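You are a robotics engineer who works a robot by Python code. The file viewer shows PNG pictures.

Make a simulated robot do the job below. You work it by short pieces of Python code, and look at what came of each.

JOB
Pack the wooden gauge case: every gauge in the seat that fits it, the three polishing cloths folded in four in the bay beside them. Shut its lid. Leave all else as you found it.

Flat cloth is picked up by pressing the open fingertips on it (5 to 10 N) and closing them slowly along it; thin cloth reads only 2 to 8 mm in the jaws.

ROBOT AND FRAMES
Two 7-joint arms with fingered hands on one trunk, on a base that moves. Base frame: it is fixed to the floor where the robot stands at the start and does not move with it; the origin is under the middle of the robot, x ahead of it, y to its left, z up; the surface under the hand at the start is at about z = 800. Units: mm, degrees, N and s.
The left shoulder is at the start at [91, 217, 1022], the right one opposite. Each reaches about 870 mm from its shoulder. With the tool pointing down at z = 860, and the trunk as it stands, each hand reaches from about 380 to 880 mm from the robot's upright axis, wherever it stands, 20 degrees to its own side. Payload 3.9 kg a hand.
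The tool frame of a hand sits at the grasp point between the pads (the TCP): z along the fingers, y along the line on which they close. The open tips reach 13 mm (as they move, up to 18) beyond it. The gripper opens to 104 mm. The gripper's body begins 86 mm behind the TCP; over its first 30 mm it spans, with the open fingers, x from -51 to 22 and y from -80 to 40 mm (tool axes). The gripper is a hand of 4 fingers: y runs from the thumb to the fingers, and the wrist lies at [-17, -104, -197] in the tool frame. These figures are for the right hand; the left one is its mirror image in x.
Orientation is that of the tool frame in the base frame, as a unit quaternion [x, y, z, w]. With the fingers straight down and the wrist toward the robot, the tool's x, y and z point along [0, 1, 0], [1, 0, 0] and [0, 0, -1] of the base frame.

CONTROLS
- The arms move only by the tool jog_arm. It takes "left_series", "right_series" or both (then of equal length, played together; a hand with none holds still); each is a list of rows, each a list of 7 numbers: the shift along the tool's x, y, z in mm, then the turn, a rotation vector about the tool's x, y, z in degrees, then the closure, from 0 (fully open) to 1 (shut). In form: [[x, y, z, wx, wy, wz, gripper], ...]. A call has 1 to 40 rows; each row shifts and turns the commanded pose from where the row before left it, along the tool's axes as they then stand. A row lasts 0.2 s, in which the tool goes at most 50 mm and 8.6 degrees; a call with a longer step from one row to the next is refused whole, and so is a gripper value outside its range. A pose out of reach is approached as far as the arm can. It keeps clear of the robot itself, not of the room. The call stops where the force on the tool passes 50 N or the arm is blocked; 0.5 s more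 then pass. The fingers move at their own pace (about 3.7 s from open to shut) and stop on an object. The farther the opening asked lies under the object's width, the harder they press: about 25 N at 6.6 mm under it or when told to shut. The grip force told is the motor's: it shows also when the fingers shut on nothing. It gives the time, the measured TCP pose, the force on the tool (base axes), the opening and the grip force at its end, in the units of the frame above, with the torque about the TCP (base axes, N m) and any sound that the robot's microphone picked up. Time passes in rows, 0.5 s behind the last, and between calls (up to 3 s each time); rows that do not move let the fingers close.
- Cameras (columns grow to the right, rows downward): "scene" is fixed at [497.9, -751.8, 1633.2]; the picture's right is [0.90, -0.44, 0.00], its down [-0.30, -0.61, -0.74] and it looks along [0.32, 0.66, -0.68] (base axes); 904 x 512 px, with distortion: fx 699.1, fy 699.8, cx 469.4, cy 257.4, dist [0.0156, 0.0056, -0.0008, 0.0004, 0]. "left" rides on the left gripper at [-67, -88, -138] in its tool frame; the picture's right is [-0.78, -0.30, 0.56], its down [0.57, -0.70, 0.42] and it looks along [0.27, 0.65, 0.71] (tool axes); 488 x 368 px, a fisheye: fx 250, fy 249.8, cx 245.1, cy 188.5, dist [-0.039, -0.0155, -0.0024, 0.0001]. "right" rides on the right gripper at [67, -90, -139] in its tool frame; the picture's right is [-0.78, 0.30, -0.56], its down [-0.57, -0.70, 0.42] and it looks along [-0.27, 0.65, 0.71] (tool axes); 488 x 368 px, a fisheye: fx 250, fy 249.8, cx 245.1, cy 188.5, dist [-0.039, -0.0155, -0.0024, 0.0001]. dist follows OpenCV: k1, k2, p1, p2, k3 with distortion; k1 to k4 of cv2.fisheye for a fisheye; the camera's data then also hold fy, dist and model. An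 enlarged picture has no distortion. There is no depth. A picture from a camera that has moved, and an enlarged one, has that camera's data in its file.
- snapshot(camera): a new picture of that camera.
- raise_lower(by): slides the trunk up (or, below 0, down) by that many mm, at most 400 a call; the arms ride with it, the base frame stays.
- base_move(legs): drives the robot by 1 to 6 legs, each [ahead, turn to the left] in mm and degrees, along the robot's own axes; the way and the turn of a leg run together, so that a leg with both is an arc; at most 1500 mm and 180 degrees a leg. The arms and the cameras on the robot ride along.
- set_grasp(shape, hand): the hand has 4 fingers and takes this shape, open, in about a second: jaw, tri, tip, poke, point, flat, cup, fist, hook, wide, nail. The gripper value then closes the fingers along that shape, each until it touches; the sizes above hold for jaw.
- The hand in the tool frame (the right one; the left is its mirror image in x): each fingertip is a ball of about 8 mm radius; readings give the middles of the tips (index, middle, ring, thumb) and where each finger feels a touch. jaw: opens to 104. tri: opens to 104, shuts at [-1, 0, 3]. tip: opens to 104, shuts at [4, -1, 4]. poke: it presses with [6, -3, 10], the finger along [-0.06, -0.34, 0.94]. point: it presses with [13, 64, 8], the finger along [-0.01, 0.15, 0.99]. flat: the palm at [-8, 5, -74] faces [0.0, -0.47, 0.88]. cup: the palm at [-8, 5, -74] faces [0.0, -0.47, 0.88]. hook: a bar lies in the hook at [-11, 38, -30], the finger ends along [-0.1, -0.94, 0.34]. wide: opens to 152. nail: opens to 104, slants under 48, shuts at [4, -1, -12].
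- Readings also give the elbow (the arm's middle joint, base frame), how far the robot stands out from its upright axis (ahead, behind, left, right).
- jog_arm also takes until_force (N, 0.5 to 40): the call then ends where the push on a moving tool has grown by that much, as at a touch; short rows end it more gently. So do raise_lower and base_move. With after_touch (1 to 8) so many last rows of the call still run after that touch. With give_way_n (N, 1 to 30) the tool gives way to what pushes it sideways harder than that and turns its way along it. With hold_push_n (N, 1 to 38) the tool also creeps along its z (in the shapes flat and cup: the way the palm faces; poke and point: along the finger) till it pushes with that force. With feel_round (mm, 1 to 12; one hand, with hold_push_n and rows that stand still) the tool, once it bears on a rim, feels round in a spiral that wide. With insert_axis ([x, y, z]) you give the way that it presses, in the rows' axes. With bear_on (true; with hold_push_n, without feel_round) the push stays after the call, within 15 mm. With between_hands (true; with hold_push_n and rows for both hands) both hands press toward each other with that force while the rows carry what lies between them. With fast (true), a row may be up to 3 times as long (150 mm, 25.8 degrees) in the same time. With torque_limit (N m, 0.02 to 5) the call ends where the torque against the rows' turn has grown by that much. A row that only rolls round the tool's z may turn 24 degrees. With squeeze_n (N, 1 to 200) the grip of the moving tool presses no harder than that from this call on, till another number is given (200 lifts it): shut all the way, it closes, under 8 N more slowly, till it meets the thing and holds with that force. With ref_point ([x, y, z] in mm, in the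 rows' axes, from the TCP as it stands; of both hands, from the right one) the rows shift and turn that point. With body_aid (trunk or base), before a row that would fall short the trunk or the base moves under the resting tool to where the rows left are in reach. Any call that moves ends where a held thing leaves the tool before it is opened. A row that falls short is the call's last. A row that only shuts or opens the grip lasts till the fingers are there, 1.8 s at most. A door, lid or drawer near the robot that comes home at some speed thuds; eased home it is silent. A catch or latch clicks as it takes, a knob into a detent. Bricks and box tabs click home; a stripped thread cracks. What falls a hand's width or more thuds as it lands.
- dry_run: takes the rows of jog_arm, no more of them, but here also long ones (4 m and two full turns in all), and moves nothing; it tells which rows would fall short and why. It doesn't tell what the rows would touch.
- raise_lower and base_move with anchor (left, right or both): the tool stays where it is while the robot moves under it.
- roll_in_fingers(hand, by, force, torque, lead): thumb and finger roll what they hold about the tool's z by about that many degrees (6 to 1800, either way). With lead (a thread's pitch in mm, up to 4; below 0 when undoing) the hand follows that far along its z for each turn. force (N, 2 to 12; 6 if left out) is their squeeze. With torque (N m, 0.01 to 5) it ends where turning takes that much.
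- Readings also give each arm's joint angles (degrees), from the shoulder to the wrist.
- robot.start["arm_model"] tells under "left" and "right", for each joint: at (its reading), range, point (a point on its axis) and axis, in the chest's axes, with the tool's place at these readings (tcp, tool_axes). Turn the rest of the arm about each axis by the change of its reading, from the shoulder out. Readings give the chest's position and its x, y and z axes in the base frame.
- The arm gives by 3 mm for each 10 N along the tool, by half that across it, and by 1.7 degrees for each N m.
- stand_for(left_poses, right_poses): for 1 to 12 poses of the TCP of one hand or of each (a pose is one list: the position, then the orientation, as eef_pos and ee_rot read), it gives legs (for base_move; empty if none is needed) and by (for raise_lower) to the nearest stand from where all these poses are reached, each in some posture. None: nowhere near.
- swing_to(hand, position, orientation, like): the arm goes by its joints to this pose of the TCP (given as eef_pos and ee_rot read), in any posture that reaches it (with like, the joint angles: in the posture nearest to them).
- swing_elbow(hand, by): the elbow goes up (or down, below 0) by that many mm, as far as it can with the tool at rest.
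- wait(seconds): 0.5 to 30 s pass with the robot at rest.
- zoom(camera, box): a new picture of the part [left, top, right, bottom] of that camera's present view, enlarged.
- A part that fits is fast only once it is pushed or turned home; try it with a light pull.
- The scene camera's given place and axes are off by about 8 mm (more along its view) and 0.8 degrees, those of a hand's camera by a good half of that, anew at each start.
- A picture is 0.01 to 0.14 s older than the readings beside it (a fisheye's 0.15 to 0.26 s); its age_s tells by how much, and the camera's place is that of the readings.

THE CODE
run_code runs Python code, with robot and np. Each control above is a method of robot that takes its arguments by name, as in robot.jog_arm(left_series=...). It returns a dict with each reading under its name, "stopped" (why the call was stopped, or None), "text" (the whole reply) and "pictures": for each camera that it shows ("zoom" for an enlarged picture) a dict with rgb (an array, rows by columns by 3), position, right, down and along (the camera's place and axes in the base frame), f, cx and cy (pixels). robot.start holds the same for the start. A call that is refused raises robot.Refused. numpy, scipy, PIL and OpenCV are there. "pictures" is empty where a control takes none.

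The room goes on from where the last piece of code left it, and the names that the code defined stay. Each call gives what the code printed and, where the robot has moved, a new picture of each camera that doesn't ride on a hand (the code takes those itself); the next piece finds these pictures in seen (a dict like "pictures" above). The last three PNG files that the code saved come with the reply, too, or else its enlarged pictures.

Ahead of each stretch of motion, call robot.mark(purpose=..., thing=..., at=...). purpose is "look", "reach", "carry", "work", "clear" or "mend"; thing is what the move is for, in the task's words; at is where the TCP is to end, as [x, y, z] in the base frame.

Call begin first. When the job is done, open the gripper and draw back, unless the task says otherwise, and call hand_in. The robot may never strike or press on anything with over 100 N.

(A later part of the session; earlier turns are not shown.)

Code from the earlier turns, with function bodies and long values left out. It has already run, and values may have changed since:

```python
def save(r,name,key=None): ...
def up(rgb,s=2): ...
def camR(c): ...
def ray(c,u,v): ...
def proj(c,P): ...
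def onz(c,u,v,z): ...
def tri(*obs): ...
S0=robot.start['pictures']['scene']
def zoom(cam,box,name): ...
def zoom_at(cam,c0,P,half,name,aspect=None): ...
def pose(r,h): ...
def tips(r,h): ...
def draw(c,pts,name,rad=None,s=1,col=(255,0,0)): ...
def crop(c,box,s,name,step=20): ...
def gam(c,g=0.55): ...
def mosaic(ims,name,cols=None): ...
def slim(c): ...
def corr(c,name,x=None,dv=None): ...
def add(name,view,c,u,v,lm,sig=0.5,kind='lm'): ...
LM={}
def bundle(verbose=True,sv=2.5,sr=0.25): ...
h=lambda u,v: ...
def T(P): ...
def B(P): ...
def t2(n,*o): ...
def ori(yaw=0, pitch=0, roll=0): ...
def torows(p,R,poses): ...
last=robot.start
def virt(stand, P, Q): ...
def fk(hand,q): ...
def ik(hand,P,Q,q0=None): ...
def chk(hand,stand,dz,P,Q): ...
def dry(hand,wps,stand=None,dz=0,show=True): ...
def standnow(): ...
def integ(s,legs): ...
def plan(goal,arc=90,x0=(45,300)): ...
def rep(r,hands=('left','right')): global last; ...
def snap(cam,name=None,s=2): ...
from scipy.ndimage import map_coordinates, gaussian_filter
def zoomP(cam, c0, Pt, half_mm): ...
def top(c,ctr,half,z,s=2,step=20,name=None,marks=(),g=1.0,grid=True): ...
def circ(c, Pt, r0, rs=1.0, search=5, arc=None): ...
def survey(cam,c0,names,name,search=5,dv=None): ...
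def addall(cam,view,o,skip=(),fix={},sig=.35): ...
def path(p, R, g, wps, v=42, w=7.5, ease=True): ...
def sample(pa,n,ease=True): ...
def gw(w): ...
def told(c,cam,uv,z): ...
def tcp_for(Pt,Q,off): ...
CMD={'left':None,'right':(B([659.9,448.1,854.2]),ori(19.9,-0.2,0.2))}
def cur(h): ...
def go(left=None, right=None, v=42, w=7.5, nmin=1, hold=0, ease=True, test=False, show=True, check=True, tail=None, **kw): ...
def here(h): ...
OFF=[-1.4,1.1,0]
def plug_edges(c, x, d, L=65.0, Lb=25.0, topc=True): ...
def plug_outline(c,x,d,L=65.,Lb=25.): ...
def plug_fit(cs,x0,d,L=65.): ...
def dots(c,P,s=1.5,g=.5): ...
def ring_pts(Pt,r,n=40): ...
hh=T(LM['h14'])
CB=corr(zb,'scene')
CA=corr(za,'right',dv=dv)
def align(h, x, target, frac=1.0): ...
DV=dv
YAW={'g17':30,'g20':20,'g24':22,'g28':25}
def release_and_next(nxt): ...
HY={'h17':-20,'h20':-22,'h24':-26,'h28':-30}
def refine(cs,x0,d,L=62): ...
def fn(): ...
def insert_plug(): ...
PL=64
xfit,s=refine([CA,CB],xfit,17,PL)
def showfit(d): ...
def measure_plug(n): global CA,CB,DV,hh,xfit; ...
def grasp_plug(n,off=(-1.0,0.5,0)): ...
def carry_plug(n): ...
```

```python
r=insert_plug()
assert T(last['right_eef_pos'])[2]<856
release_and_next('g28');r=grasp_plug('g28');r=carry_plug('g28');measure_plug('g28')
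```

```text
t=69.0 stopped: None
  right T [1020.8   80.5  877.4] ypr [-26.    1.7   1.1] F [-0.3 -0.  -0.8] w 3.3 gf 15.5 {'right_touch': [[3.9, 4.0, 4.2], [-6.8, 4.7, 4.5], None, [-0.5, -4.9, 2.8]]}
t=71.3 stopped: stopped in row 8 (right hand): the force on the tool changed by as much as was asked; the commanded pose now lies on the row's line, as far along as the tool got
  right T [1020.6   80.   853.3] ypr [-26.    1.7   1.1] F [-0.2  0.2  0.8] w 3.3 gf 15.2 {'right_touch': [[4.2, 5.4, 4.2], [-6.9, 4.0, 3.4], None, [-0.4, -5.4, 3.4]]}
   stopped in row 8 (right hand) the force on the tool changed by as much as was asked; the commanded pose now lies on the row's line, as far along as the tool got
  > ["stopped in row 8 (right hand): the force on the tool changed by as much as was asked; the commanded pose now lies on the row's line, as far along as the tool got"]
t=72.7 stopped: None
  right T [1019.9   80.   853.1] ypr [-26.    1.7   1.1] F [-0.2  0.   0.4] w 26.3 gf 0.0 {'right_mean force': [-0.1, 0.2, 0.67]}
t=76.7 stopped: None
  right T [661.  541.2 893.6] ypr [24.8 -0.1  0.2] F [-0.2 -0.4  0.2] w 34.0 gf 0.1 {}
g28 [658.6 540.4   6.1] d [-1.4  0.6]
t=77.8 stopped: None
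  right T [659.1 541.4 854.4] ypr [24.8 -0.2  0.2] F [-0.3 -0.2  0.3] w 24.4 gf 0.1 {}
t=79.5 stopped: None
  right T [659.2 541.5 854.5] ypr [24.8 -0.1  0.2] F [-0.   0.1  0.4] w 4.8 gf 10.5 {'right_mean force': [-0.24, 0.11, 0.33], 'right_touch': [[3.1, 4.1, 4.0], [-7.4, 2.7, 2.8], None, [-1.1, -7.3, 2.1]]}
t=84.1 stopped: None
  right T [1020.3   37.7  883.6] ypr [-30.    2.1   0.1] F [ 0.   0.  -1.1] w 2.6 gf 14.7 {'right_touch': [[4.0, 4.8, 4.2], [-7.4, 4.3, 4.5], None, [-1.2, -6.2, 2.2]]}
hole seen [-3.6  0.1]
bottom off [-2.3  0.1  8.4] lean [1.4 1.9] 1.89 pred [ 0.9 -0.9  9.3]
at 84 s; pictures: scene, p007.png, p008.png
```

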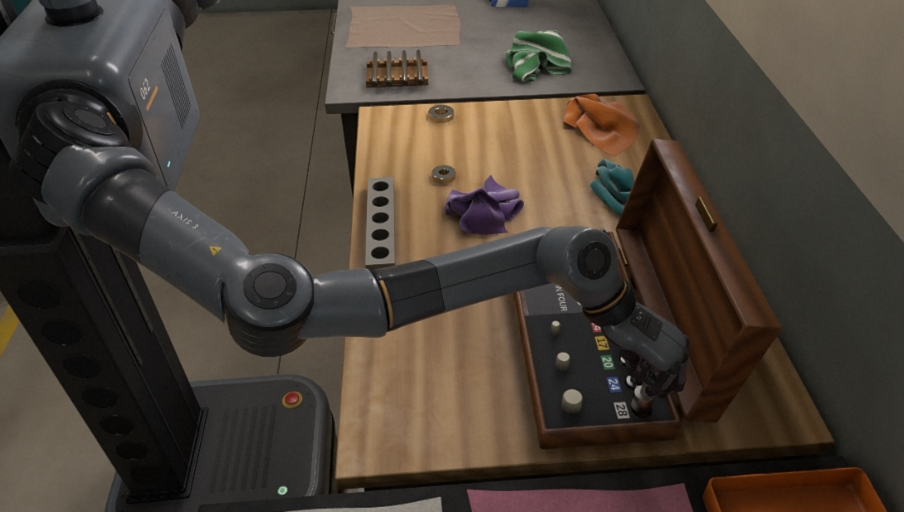

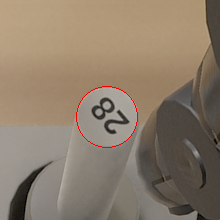

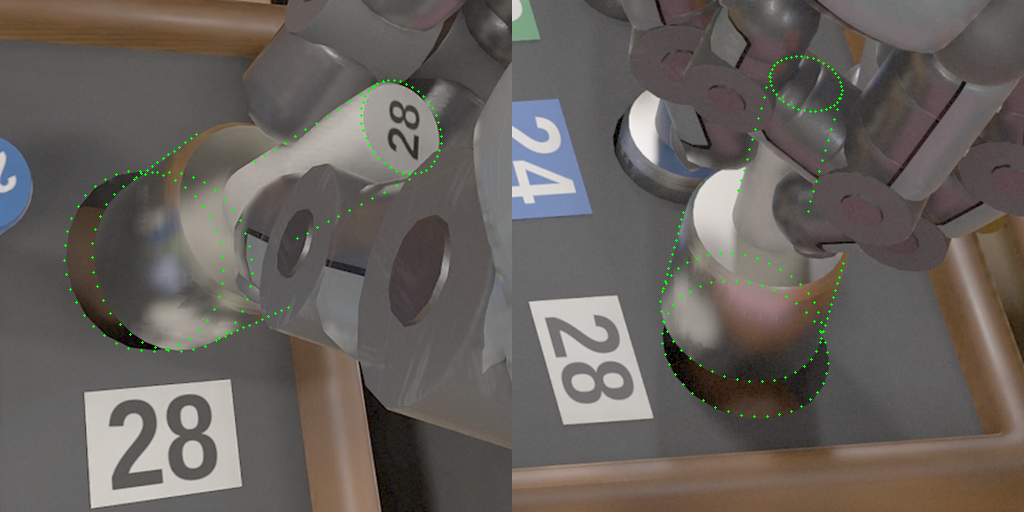

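```python
r=insert_plug()
assert T(last['right_eef_pos'])[2]<856
p0=here('right');g=T(LM['rS']);Q=ori(5)
robot.mark(purpose='clear',thing='plug gauge 28',at=B(p0+[0,0,45]).tolist())
go(right=[(None,None,gw(24))])
robot.mark(purpose='reach',thing='small ring gauge',at=B([g[0],g[1],812]).tolist())
go(right=[(p0+[0,0,32],None,gw(26)),(p0+[-30,15,58],None,gw(34)),([850,250,905],ori(-5),gw(58)),([g[0],g[1],852],Q,gw(62))],hold=1)
R6=snap('right',fn())
o=survey('right',R6,['rS'],fn(),6)
zb=zoom('scene',[540,280,690,440],fn())
```

```text
t=85.1 stopped: None
  right T [1021.7   36.1  877.7] ypr [-30.    2.    1.9] F [-0.2  0.  -1.3] w 2.6 gf 14.5 {'right_touch': [[4.2, 3.5, 4.3], [-6.7, 3.5, 4.6], None, [-0.9, -6.0, 3.0]]}
t=87.4 stopped: stopped in row 8 (right hand): the force on the tool changed by as much as was asked; the commanded pose now lies on the row's line, as far along as the tool got
  right T [1022.    36.7  853.9] ypr [-30.    2.    1.9] F [-0.5 -0.2 -0.7] w 3.0 gf 15.3 {'right_touch': [[3.7, 4.9, 3.7], [-7.5, 3.4, 3.9], None, [-0.9, -6.6, 3.0]]}
   stopped in row 8 (right hand) the force on the tool changed by as much as was asked; the commanded pose now lies on the row's line, as far along as the tool got
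  > ["stopped in row 8 (right hand): the force on the tool changed by as much as was asked; the commanded pose now lies on the row's line, as far along as the tool got"]
t=88.8 stopped: None
  right T [1022.2   36.5  853.5] ypr [-30.    2.    1.9] F [-0.4 -0.3  0.2] w 23.3 gf 0.1 {'right_mean force': [-0.35, 0.06, 0.24]}
t=91.6 stopped: None
  right T [792.  357.7 851.3] ypr [4.6 0.3 0. ] F [-0.2  0.2  0.3] w 62.2 gf 0.0 {}
rS [785.3 362.    6.9] d [-5.8  5.6]
at 92 s; pictures: scene, p009.png, p010.png, p011.png
```

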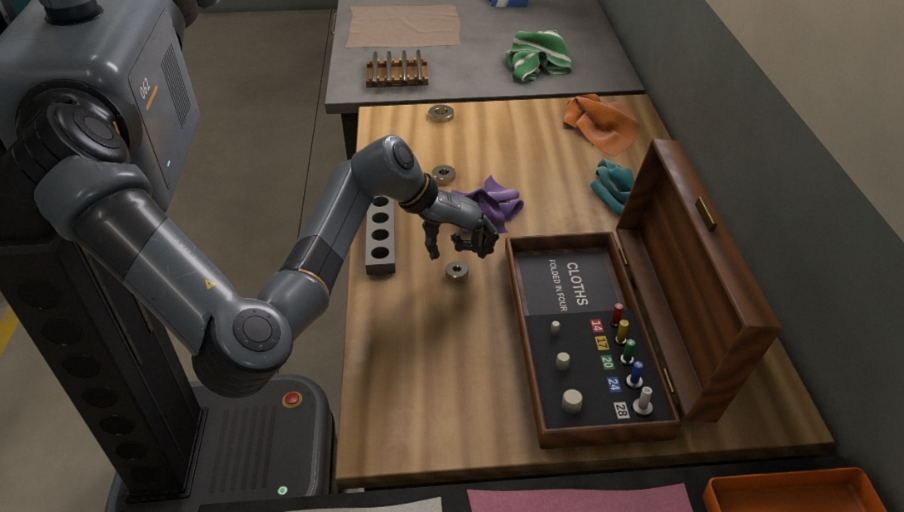

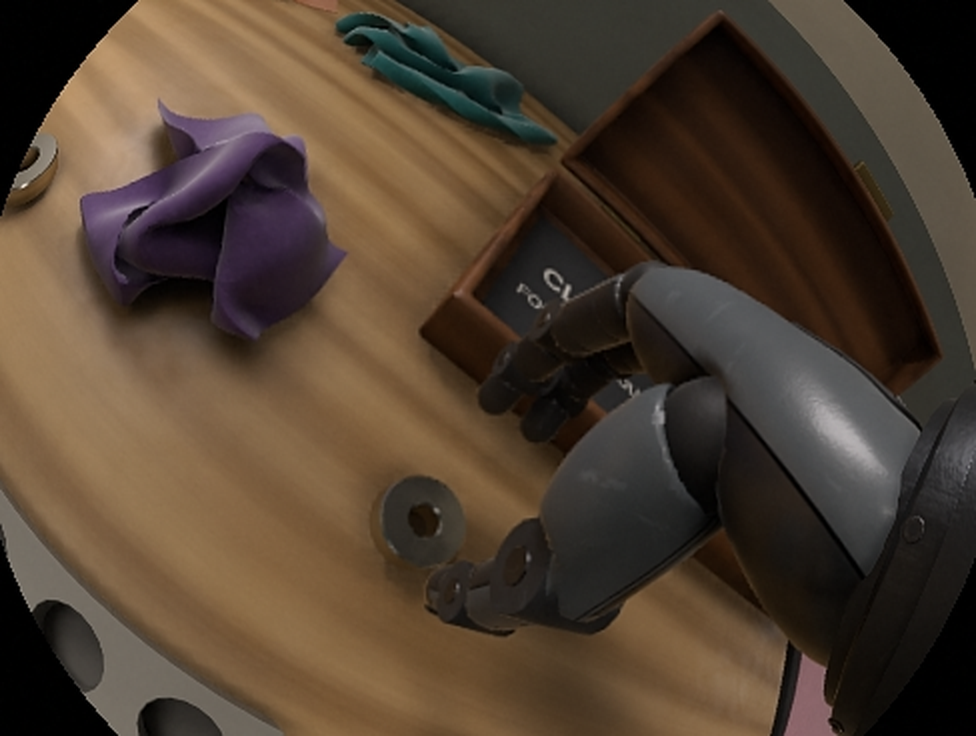

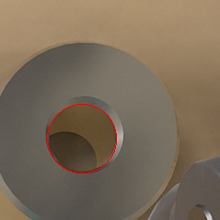

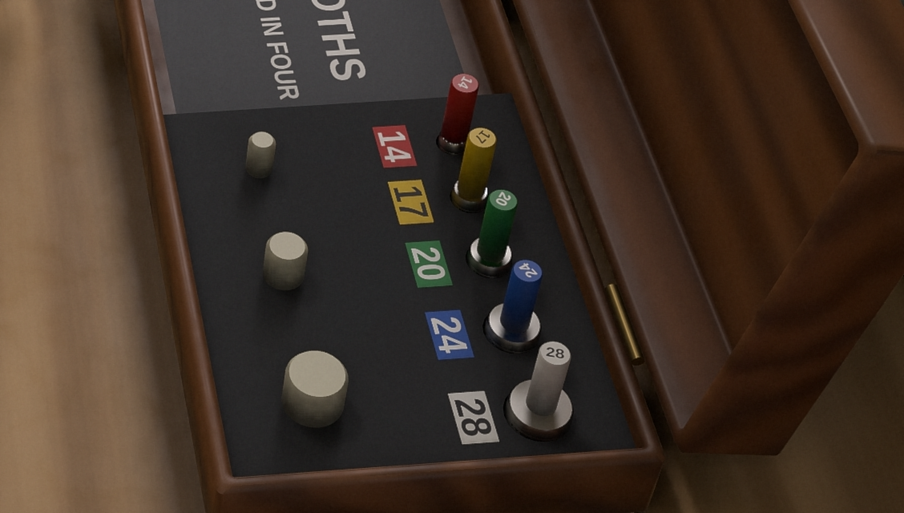

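```python
z6=zoomP('right',R6,T(LM['rS'])+[-4,4,0],32);c6=corr(z6,'right')
zs6=zoom('scene',[405,220,505,290],'tmp.png');cs6=corr(zs6,'scene')
for zz_ in (812.6,808,804):
    x=circ(c6,np.r_[T(onz(c6,*proj(c6,B([786.2,361,812.6])),zz_))[:2],zz_],18.7,rs=1,search=1.5);print(zz_,x)
print('scene',circ(cs6,T(LM['rS']),19,rs=1,search=2),T(LM['rS']))
draw(gam(cs6),tips(last,'right'),fn(),8)
draw(gam(c6),tips(last,'right'),fn(),8,2)
```

```text
812.6 [785.3 361.9  19.2]
808 [787.5 360.4  19.7]
804 [790.1 358.8  19.4]
scene [790.9 356.6  19. ] [791.1 356.4 812.5]
at 92 s; pictures: tmp.png, p012.png, p013.png
```

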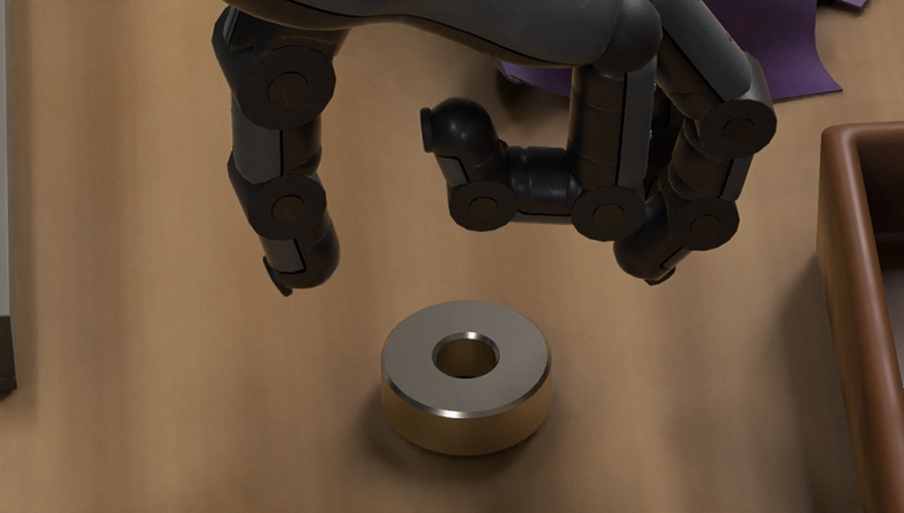

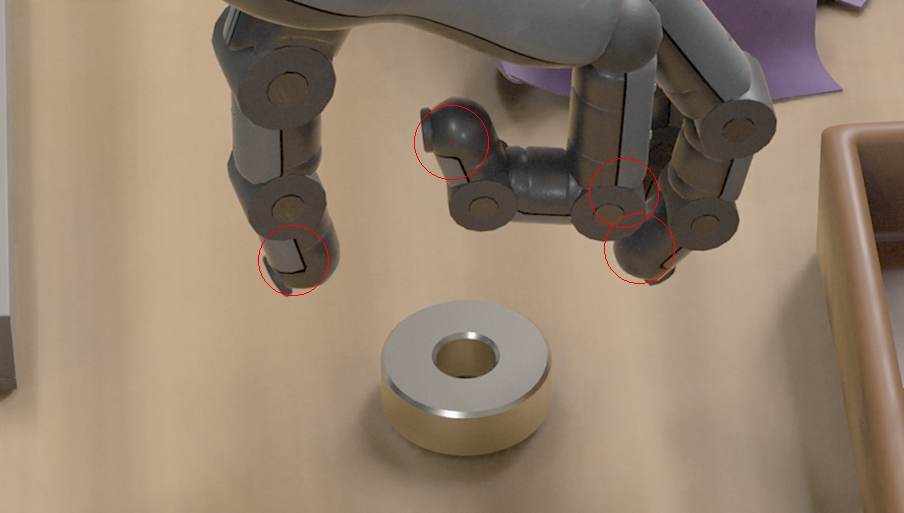

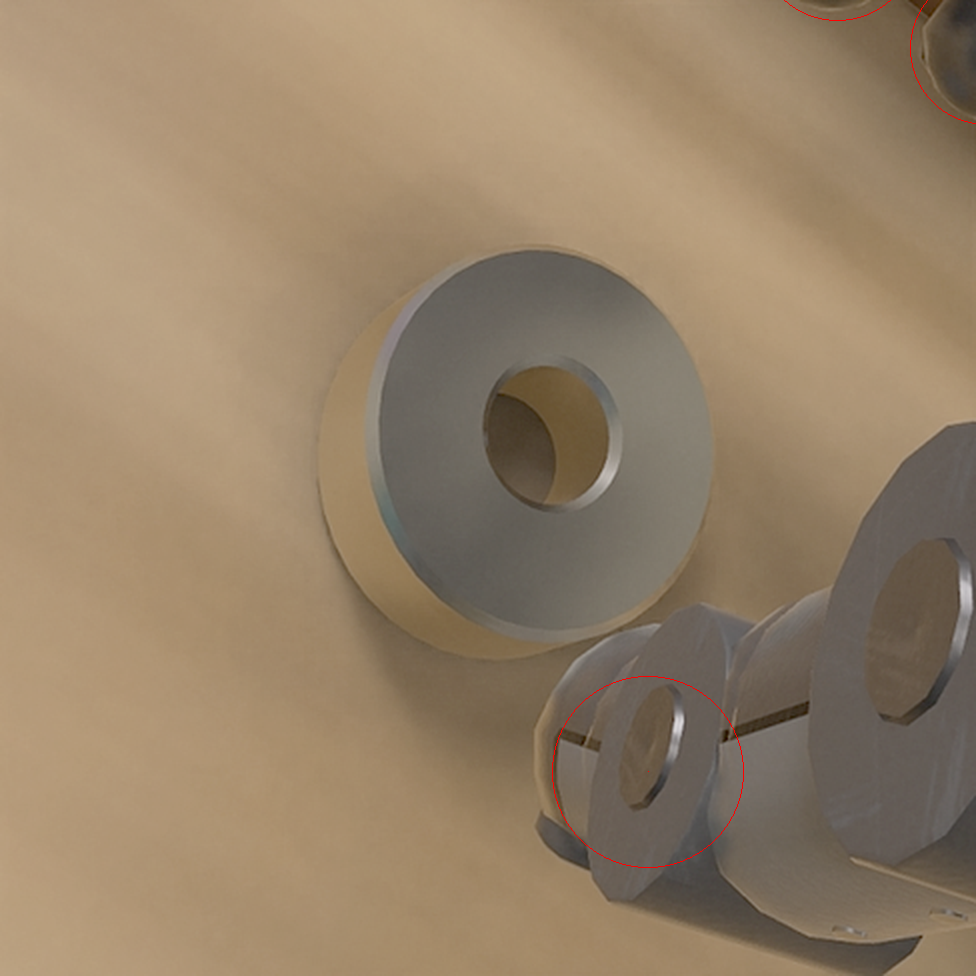

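```python
Q=ori(5);P=tcp_for([788,359.8,808.3],Q,[-1,0.9,0]);P[:2]+=(here('right')-T(pose(last,'right')[0]))[:2]
go(right=[([P[0],P[1],822],Q,gw(58))],v=18)
r=go(right=[(P,Q,gw(54))],v=5,until_force=2.5,check=False)
r=go(right=[(None,None,1.0)],squeeze_n=15)
print(r['right_fingertips'])
zs6=zoom('scene',[405,230,505,300],fn())
```

```text
t=92.5 stopped: None
  right T [787.3 360.2 822. ] ypr [4.6 0.2 0.1] F [0.1 0.  0.4] w 57.4 gf 0.0 {}
t=93.9 stopped: stopped in row 3 (right hand): the force on the tool changed by as much as was asked; the commanded pose now lies on the row's line, as far along as the tool got
  right T [787.1 360.3 809.8] ypr [4.6 0.2 0.1] F [-0.1 -0.   0.9] w 54.4 gf 0.1 {'right_touch': [None, None, None, [3.3, -40.3, 13.5]]}
   stopped in row 3 (right hand) the force on the tool changed by as much as was asked; the commanded pose now lies on the row's line, as far along as the tool got
  > ["stopped in row 3 (right hand): the force on the tool changed by as much as was asked; the commanded pose now lies on the row's line, as far along as the tool got"]
t=95.6 stopped: None
  right T [787.1 360.1 809.7] ypr [4.6 0.2 0.1] F [0.1 0.1 0.6] w 30.3 gf 15.0 {'right_mean force': [-0.43, 0.18, 1.31], 'right_touch': [[5.4, 16.3, 3.8], [-10.7, 18.1, 4.4], None, [-2.5, -19.4, 2.4]]}
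[[8.9, 21.0, 5.2], [-11.7, 23.2, 3.9], [-30.1, -7.4, -59.2], [-0.6, -25.0, 2.7]]
at 96 s; pictures: scene, p014.png
```

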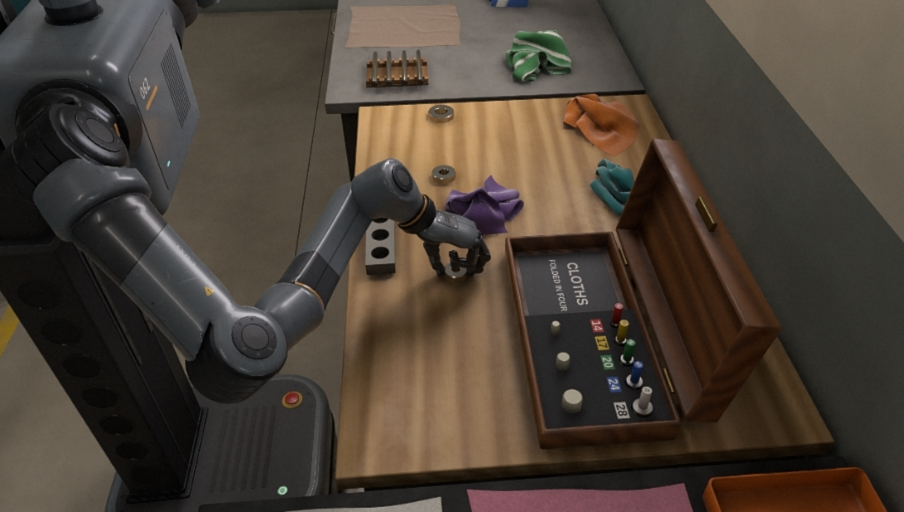

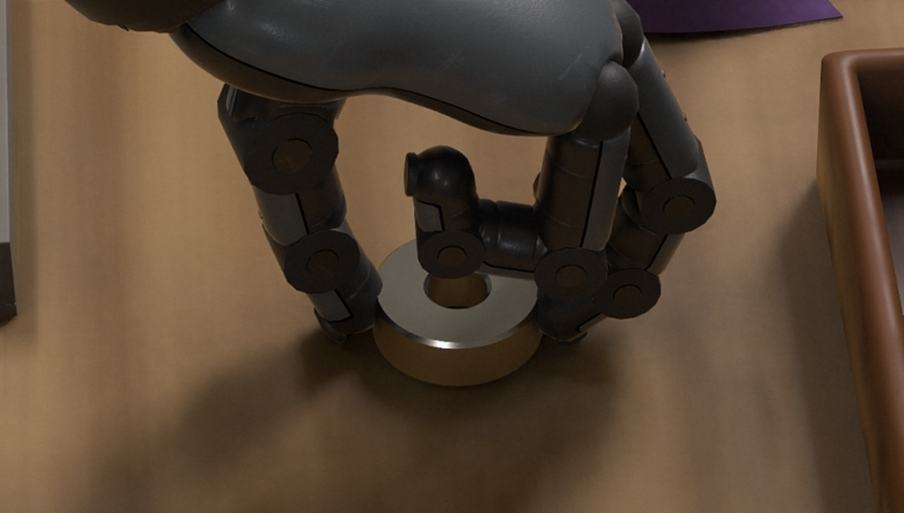

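```python
def carry_ring(hand,post,yaw,off,name,via=None):
    Q=ori(yaw);pp=T(LM[post]);P=tcp_for([pp[0]-3,pp[1]+1,866],Q,off);p0=here(hand)
    robot.mark(purpose='carry',thing=name,at=B([P[0],P[1],840]).tolist())
    d=P-p0;d[2]=0;d/=np.linalg.norm(d)
    W=[(p0+[0,0,25],None,None),(p0+d*25+[0,0,68],None,None)]+([(via,None,None)] if via is not None else [])+[(P-d*30+[0,0,16],Q,None),(P,Q,None)]
    return go(**{hand:W},v=34,hold=1)
r=carry_ring('right','pS',-18,[-2,-1,0],'small ring gauge')
R7=snap('right',fn())
za=zoom('right',[188,195,288,295],fn())
u,v=proj(corr(S0,'scene'),LM['pS']+[0,0,10]);zb=zoom('scene',[u-50,v-33,u+50,v+33],fn())
```

```text
t=98.2 stopped: None
  right T [928.  187.8 865.5] ypr [-18.   -0.   -0.1] F [-0.  -0.2 -0.8] w 30.0 gf 14.9 {'right_touch': [[6.2, 16.3, 4.7], [-9.6, 18.3, 3.9], None, [-1.9, -20.1, 2.7]]}
at 98 s; pictures: scene, p015.png, p016.png, p017.png
```

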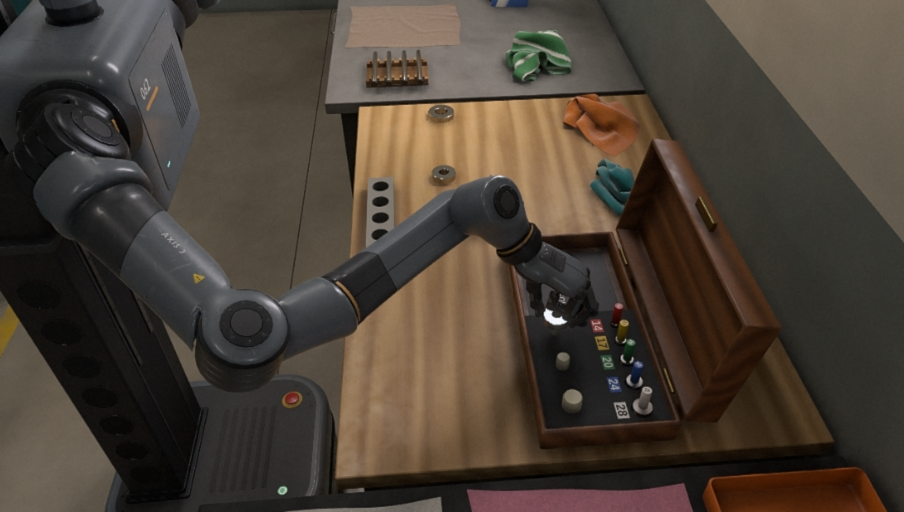

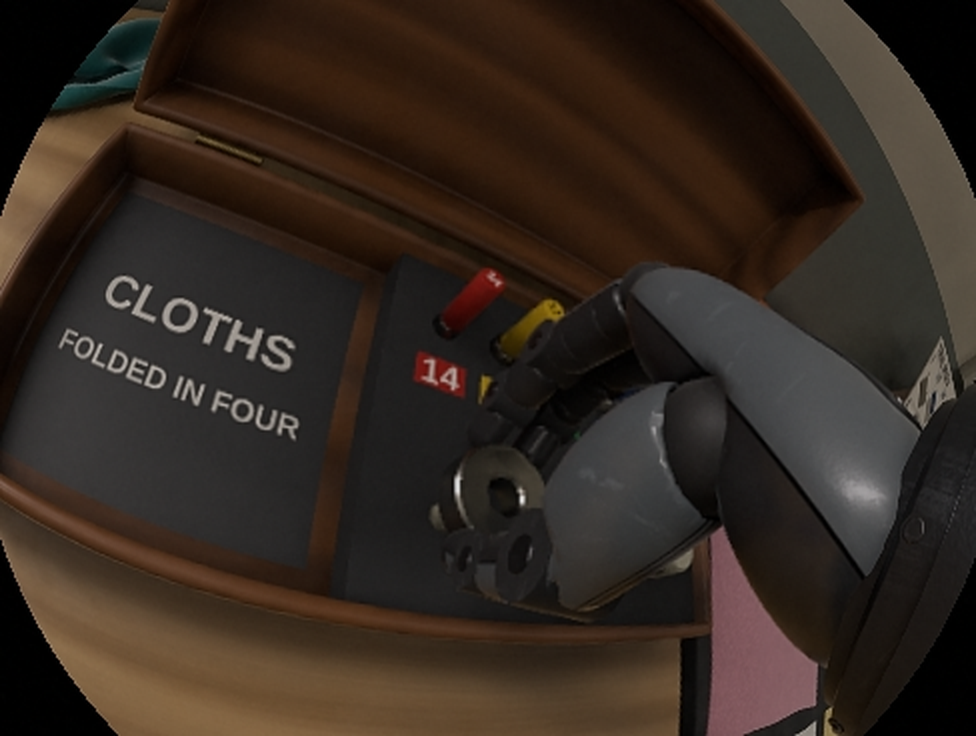

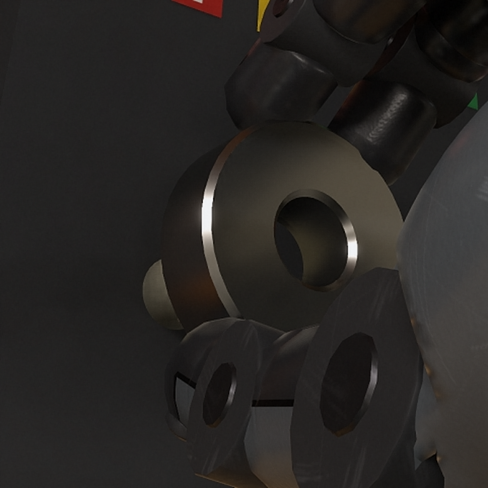

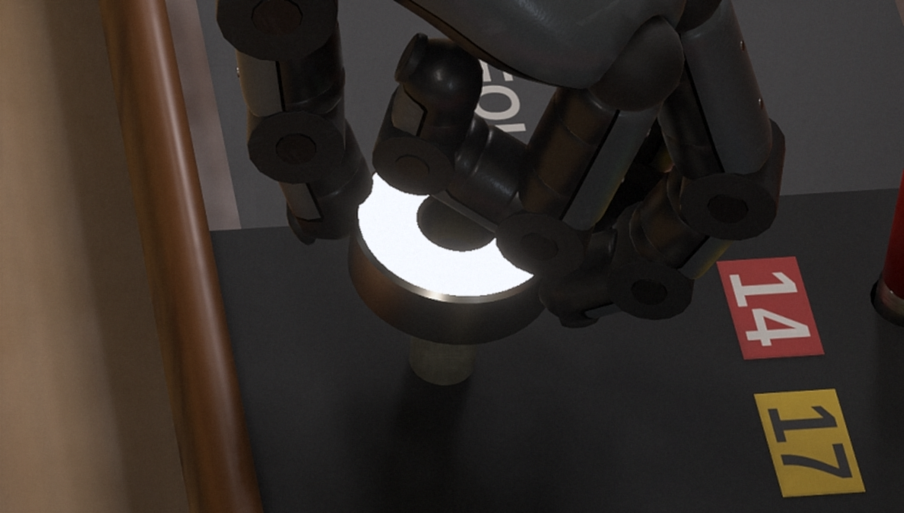

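```python
def prep(c): return gaussian_filter(np.sqrt(c['rgb'].astype(float)),(1.0,1.0,0))
def escore(c,im,P,N,e=.3,cap=2.0):
    v=[]
    for k in(-e,e):
        uv=proj(c,B(P+k*N));v.append(np.stack([map_coordinates(im[...,j],[uv[:,1],uv[:,0]],order=1,mode='nearest') for j in range(3)],1))
    return np.sqrt(np.minimum(np.linalg.norm(v[0]-v[1],axis=1),cap)).mean()
def ring_outline(c,x,ro,ri,th=14):
    # x: centre of the top face and lean
    a=np.array([x[3],x[4],1.]);a/=np.linalg.norm(a);b=np.array(x[:3]);vd=b-T(c['position'])
    s=np.cross(a,vd);s/=np.linalg.norm(s);f=np.cross(a,s)
    if f@vd>0: f=-f
    t=np.linspace(0,2*np.pi,48,endpoint=False);n=np.cos(t)[:,None]*s+np.sin(t)[:,None]*f
    near=n[np.sin(t)>=0];far=n[np.sin(t)<0]
    P=np.r_[b+(ro-1)*n,b+(ri+1)*n,b-a*1+ro*near,b-a*(th-1)+ro*near,b-a+ri*far]
    return P,np.r_[n,n,near,near,far]
def cem(sc,mu,sd,it=16,n0=250,n1=70,seed=0):
    rng=np.random.default_rng(seed);mu=np.array(mu,float);sd=np.array(sd,float);fl=sd*.03
    for i in range(it):
        X=mu+sd*rng.standard_normal((n0 if i<3 else n1,len(mu)));s=np.array([sc(x) for x in X]);E=X[np.argsort(-s)[:8]]
        mu=E.mean(0);sd=np.maximum(.5*sd+.5*E.std(0),fl)
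    return mu,sc(mu)
def measure_ring(hand,post,ro,ri,za,zb,off,arc):
    global DV,CA,CB,xfit,pp
    pp=T(LM[post]);base=np.r_[pp[:2],T(LM['h20'])[2]]
    C0=corr(za,hand);CB=corr(zb,'scene');ia,ib=prep(C0),prep(CB)
    xa=circ(C0,base+[-3,1,0],ri-.5,rs=0,search=5,arc=arc);d0=np.r_[base[:2]-xa[:2],0];print('post seen',-d0)
    rayd=T(C0['position'])+d0-base;rayd/=rayd[2]
    p,R=pose(last,hand);x0=T(p+R@np.array(off,float))
    # ring in the hand picture alone (told frame)
    xh,s1=max((cem(lambda x:escore(C0,ia,*ring_outline(C0,x,ro,ri)),[*x0,0,0],[1.5,1.5,1.5,.04,.04],seed=k) for k in range(2)),key=lambda t:t[1])
    print('in hand',R.T@(B(xh[:3])-p),np.degrees(xh[3:]),round(s1,2))
    def both(y):
        x=np.r_[y[:3],y[3:5]];xs=np.r_[y[:3]+d0+rayd*y[5],y[3:5]]
        return escore(C0,ia,*ring_outline(C0,x,ro,ri))+escore(CB,ib,*ring_outline(CB,xs,ro,ri))
    y,s=max((cem(both,[*xh,k],[.3,.3,.4,.015,.015,1.5],seed=1) for k in (-1,2,5)),key=lambda t:t[1])
    dvt=d0+rayd*y[5];DV=np.r_[B(dvt),0,0,0];CA=corr(za,hand,dv=DV);xfit=np.r_[y[:3]+dvt,y[3:5]]
    print('DV',dvt,'ring top off',xfit[:3]-pp,'lean',np.degrees(xfit[3:]),round(s,2))
    ims=[dots(c,np.r_[ring_outline(c,xfit,ro,ri)[0],ring_pts(base,ri-.5)],s) for c,s in ((CA,1.05),(CB,1))]
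    mosaic([ims[0],ims[1].crop((196,0,708,512))],fn(),2)
measure_ring('right','pS',20,7,za,zb,[-2,-1,-1],(80,200))
```

```text
post seen [-2.3 -0.1 -0. ]
in hand [-4.9  0.1 -2.2] [ 2.8 -1. ] 1.04
DV [1.8 0.9 1.5] ring top off [-0.6 -1.4 21.7] lean [ 2.5 -0.7] 2.01
at 98 s; pictures: p018.png
```

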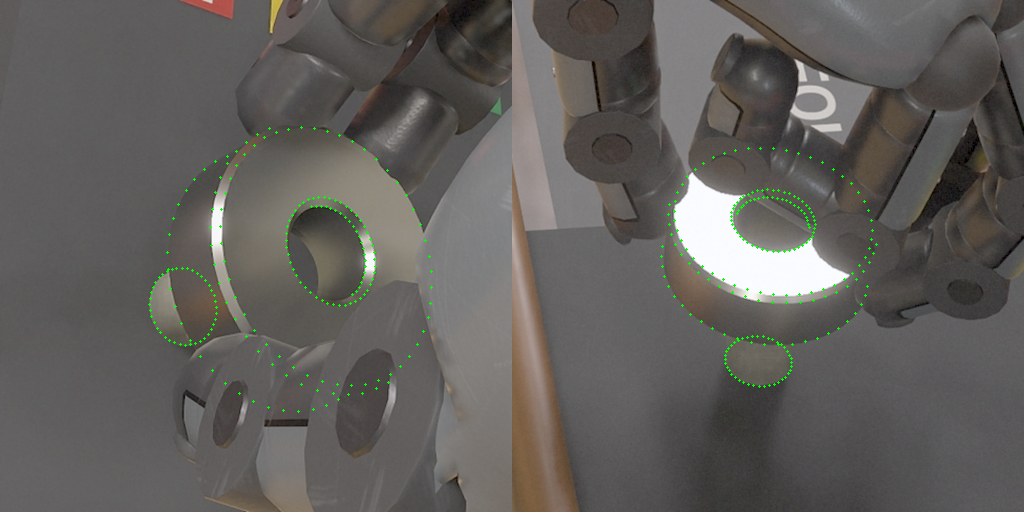

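```python
def seat_ring(hand,depth=26):
    P1,Q1=align(hand,xfit,pp+[0,0,16.5],0.9)
    go(**{hand:[(P1,Q1,None)]},v=8,w=2,nmin=3)
    z0=T(last[hand+'_eef_pos'])[2]
    r=go(**{hand:[(P1+[0,0,-depth],None,None)]},v=4,ease=False,until_force=3.5,check=False)
    d=z0-T(last[hand+'_eef_pos'])[2];print('went down',d);return d
d=seat_ring('right')
u,v=proj(corr(S0,'scene'),LM['pS']+[0,0,0]);zb=zoom('scene',[u-50,v-33,u+50,v+33],fn())
```

```text
t=99.0 stopped: None
  right T [928.7 189.9 860. ] ypr [-18.    2.4   0.5] F [-0.2  0.3 -0.8] w 30.0 gf 14.9 {'right_touch': [[6.6, 16.0, 3.9], [-10.0, 18.3, 4.0], None, [-1.7, -19.8, 2.6]]}
t=101.1 stopped: stopped in row 7 (right hand): the force on the tool changed by as much as was asked; the commanded pose now lies on the row's line, as far along as the tool got
  right T [928.9 189.  839.2] ypr [-18.    2.3   0.6] F [-0.2 -0.3 -0.6] w 28.9 gf 14.7 {'right_touch': [[6.1, 16.6, 3.5], [-9.7, 18.7, 2.8], None, [-1.4, -19.3, 2.9]]}
   stopped in row 7 (right hand) the force on the tool changed by as much as was asked; the commanded pose now lies on the row's line, as far along as the tool got
  > ["stopped in row 7 (right hand): the force on the tool changed by as much as was asked; the commanded pose now lies on the row's line, as far along as the tool got"]
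went down 20.799999999999955
at 101 s; pictures: scene, p019.png
```

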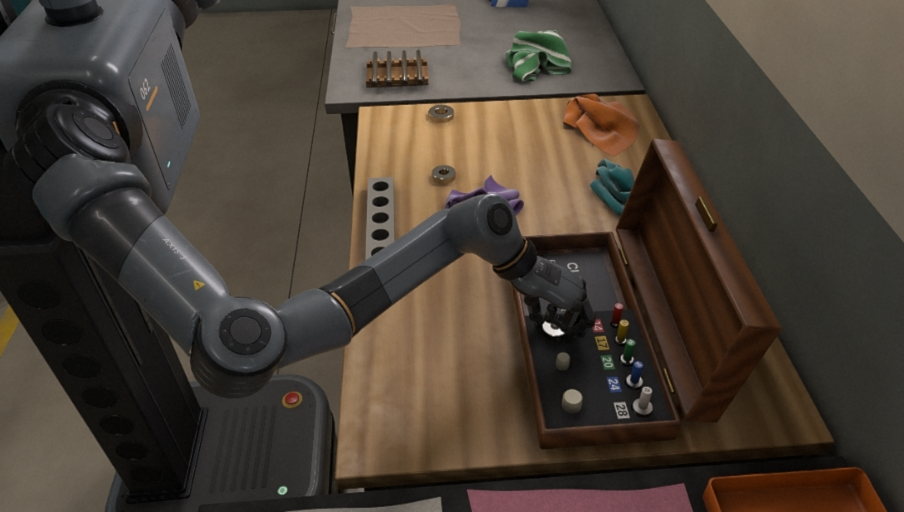

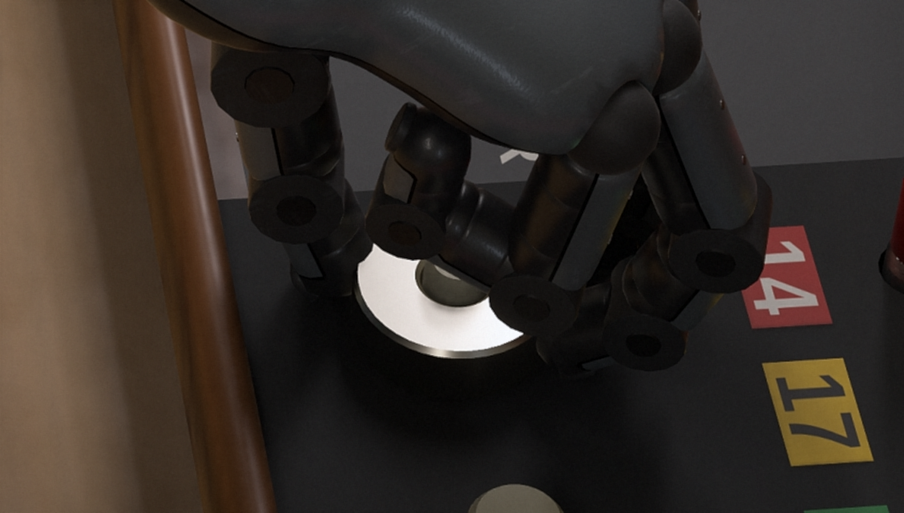

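```python
p0=here('right');g=T(LM['rM']);Q=ori(30)
robot.mark(purpose='clear',thing='small ring gauge',at=B(p0+[0,0,45]).tolist())
go(right=[(None,None,gw(44))])
robot.mark(purpose='reach',thing='middle ring gauge',at=B([g[0],g[1],810]).tolist())
go(right=[(p0+[0,0,30],None,gw(45)),(p0+[-12,30,58],None,gw(50)),([830,520,905],ori(20),gw(68)),([g[0]-3,g[1]+1,850],Q,gw(70))],hold=1)
R8=snap('right',fn())
def look_ring(hand,c0,n,ro,ri):
    Pt=T(LM[n]);z=zoomP(hand,c0,Pt+[-3,2,0],ro+14);c=corr(z,hand);im=prep(c)
    x,s=max((cem(lambda x:escore(c,im,*ring_outline(c,[*x,0,0],ro,ri)),Pt+[-3,2,-2],[2.5,2.5,2.5],seed=k) for k in range(3)),key=lambda t:t[1])
    print(n,'told',x,'minus true',x-Pt,round(s,2));dots(c,ring_outline(c,[*x,0,0],ro,ri)[0],1.3).save(fn());return x
xM=look_ring('right',R8,'rM',24,10)
zb=zoom('scene',[u-50,v-33,u+50,v+33],fn())
```

```text
t=102.5 stopped: None
  right T [929.2 190.4 839.1] ypr [-18.    2.4   0.5] F [ 0.3 -0.2  1.1] w 44.8 gf 0.0 {'right_mean force': [-0.23, -0.39, 0.68], 'right_touch': [None, None, None, [3.8, -37.5, 12.7]]}
t=105.9 stopped: None
  right T [780.8 643.5 847.2] ypr [30.  -0.2 -0.1] F [0.1 0.  0.1] w 68.5 gf 0.1 {}
rM told [783.9 641.7 811.3] minus true [-1.1 -0.4 -1.3] 1.18
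at 106 s; pictures: scene, p020.png, p021.png, p022.png
```

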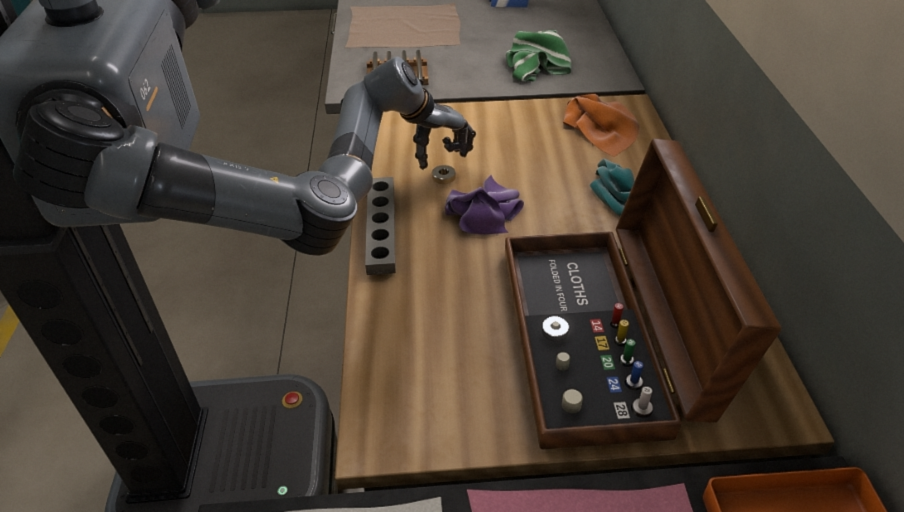

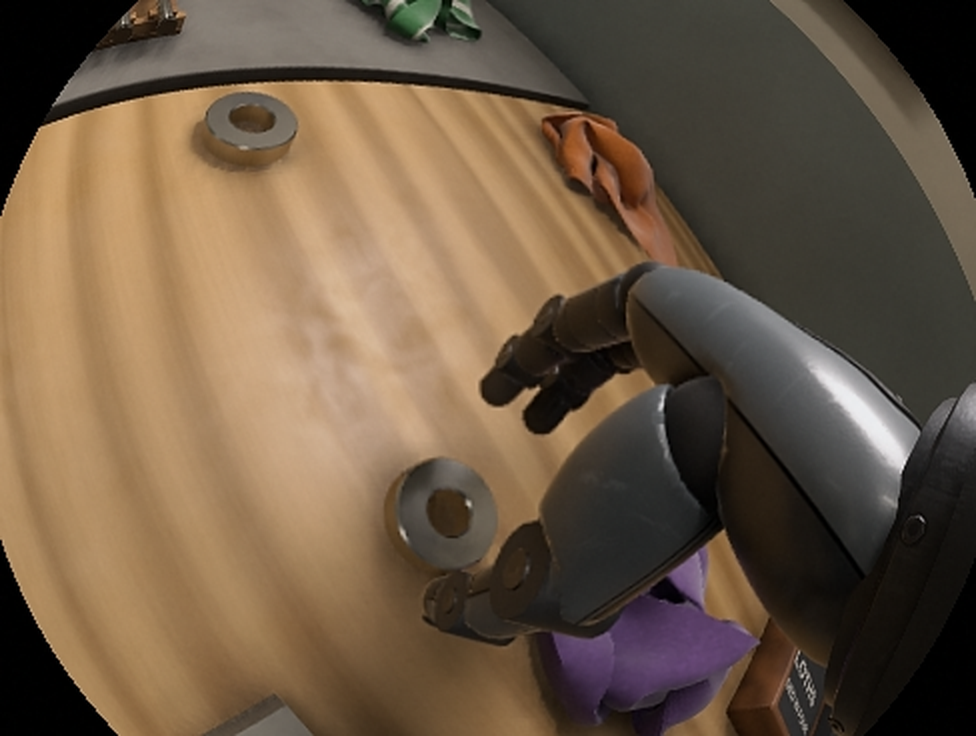

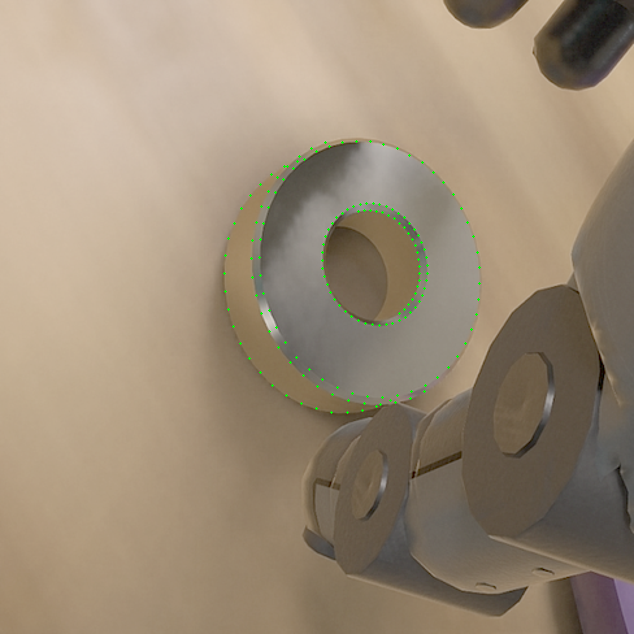

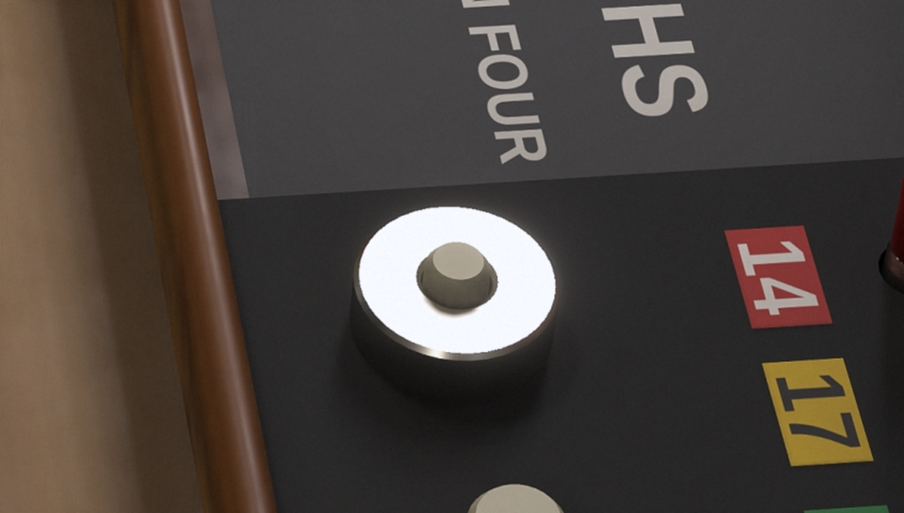

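```python
def grasp_ring(hand,x,yaw,ro,off):
    CMD[hand]=None
    Q=ori(yaw);P=tcp_for([x[0],x[1],x[2]-0.3],Q,off)
    go(**{hand:[([P[0],P[1],P[2]+10],Q,gw(2*ro+16))]},v=18)
    go(**{hand:[(P,Q,gw(2*ro+12))]},v=5,until_force=2.5,check=False)
    r=go(**{hand:[(None,None,1.0)]},squeeze_n=15)
    assert sum(t is not None for t in r.get(hand+'_touch',[]))>=3
grasp_ring('right',xM,30,24,[-1.5,0.5,0])
r=carry_ring('right','pM',-28,[-2,0,0],'middle ring gauge',via=[860,380,905])
def ringpics(hand,post,box):
    za=robot.zoom(camera=hand,box=box)['pictures']['zoom']
    u,v=proj(corr(S0,'scene'),LM[post]+[0,0,10]);zb=robot.zoom(camera='scene',box=[int(k) for k in(u-55,v-36,u+55,v+36)])['pictures']['zoom']
    return za,zb
za,zb=ringpics('right','pM',[185,195,290,300])
measure_ring('right','pM',24,10,za,zb,[-2,0,-1],(80,190))
```

```text
t=106.7 stopped: None
  right T [783.  642.7 821.2] ypr [30.1 -0.2 -0.1] F [0.2 0.2 0.2] w 63.3 gf 0.1 {}
t=107.5 stopped: None
  right T [782.5 643.1 810.7] ypr [30.1 -0.2 -0.1] F [-0.1 -0.1  0.2] w 59.9 gf 0.0 {}
t=109.2 stopped: None
  right T [782.5 643.1 810.8] ypr [30.1 -0.2 -0.1] F [-0.3 -0.   0.4] w 38.5 gf 15.1 {'right_mean force': [-0.22, -0.02, 0.32], 'right_touch': [[6.6, 20.2, 4.0], [-10.8, 21.9, 3.7], None, [-1.2, -22.9, 2.2]]}
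t=113.6 stopped: None
  right T [928.9 124.3 867.5] ypr [-27.6   0.    0.1] F [-0.3 -0.  -1.4] w 38.5 gf 15.6 {'right_touch': [[7.3, 21.0, 4.2], [-11.0, 22.1, 3.5], None, [-1.3, -22.7, 2.7]]}
post seen [-1.4 -1.1 -0. ]
in hand [-2.2  0.8 -0.7] [1.  0.8] 1.09
DV [1.  2.1 1.7] ring top off [ 1.   2.7 22.5] lean [1.3 0.3] 1.92
at 114 s; pictures: scene, p023.png
```

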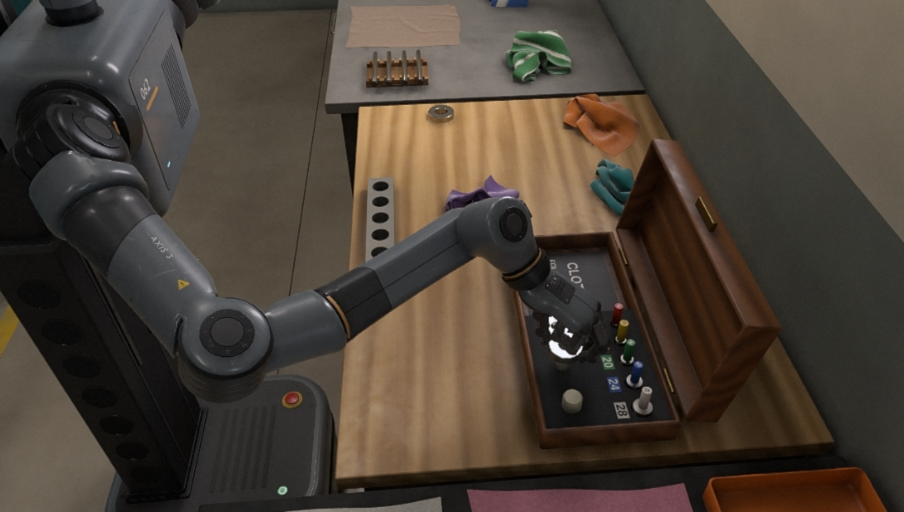

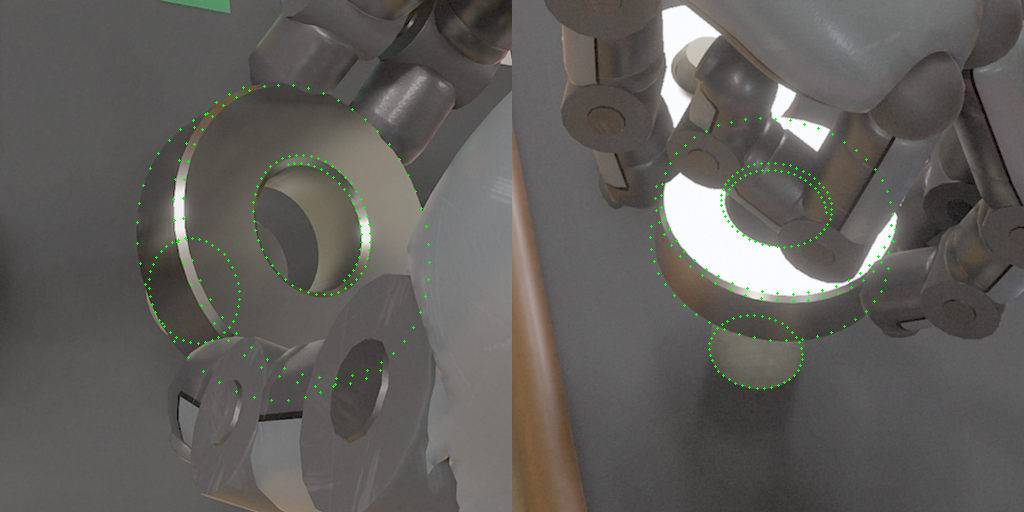

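```python
R9=snap('right')
Pt=np.r_[T(LM['pS'])[:2],840.9]
z=zoomP('right',R9,Pt,32);c=corr(z,'right');im=prep(c)
x,s=max((cem(lambda x:escore(c,im,*ring_outline(c,[*x,0,0],20,7)),Pt+[-2,-1,-1.5],[2,2,2],seed=k) for k in range(3)),key=lambda t:t[1])
print('DV from ring S',Pt-x,s)
xp=circ(c,T(LM['pS'])-[2,1,1.5],5,rs=0,search=3);print('post top',T(LM['pS'])[:2]-xp[:2])
C0=corr(za,'right')
ims=[dots(c,np.r_[ring_outline(c,[*x,0,0],20,7)[0],ring_pts([*xp[:2],T(LM['pS'])[2]-1.5],5)],1.2)]
for dvt in ([1.0,2.1,1.7],[1.8,0.9,1.5]):
    cc=corr(za,'right',dv=np.r_[B(dvt),0,0,0]);ims.append(dots(cc,np.r_[ring_pts(pp,8),ring_pts(pp-[0,0,2.5],9.5),ring_pts(np.r_[pp[:2],826.9],9.5)],1.2,.4))
mosaic(ims,fn(),3)
```

```text
DV from ring S [1.6 0.3 0.3] 1.1330523441453848
post top [1.5 0.6]
at 114 s; pictures: p024.png
```

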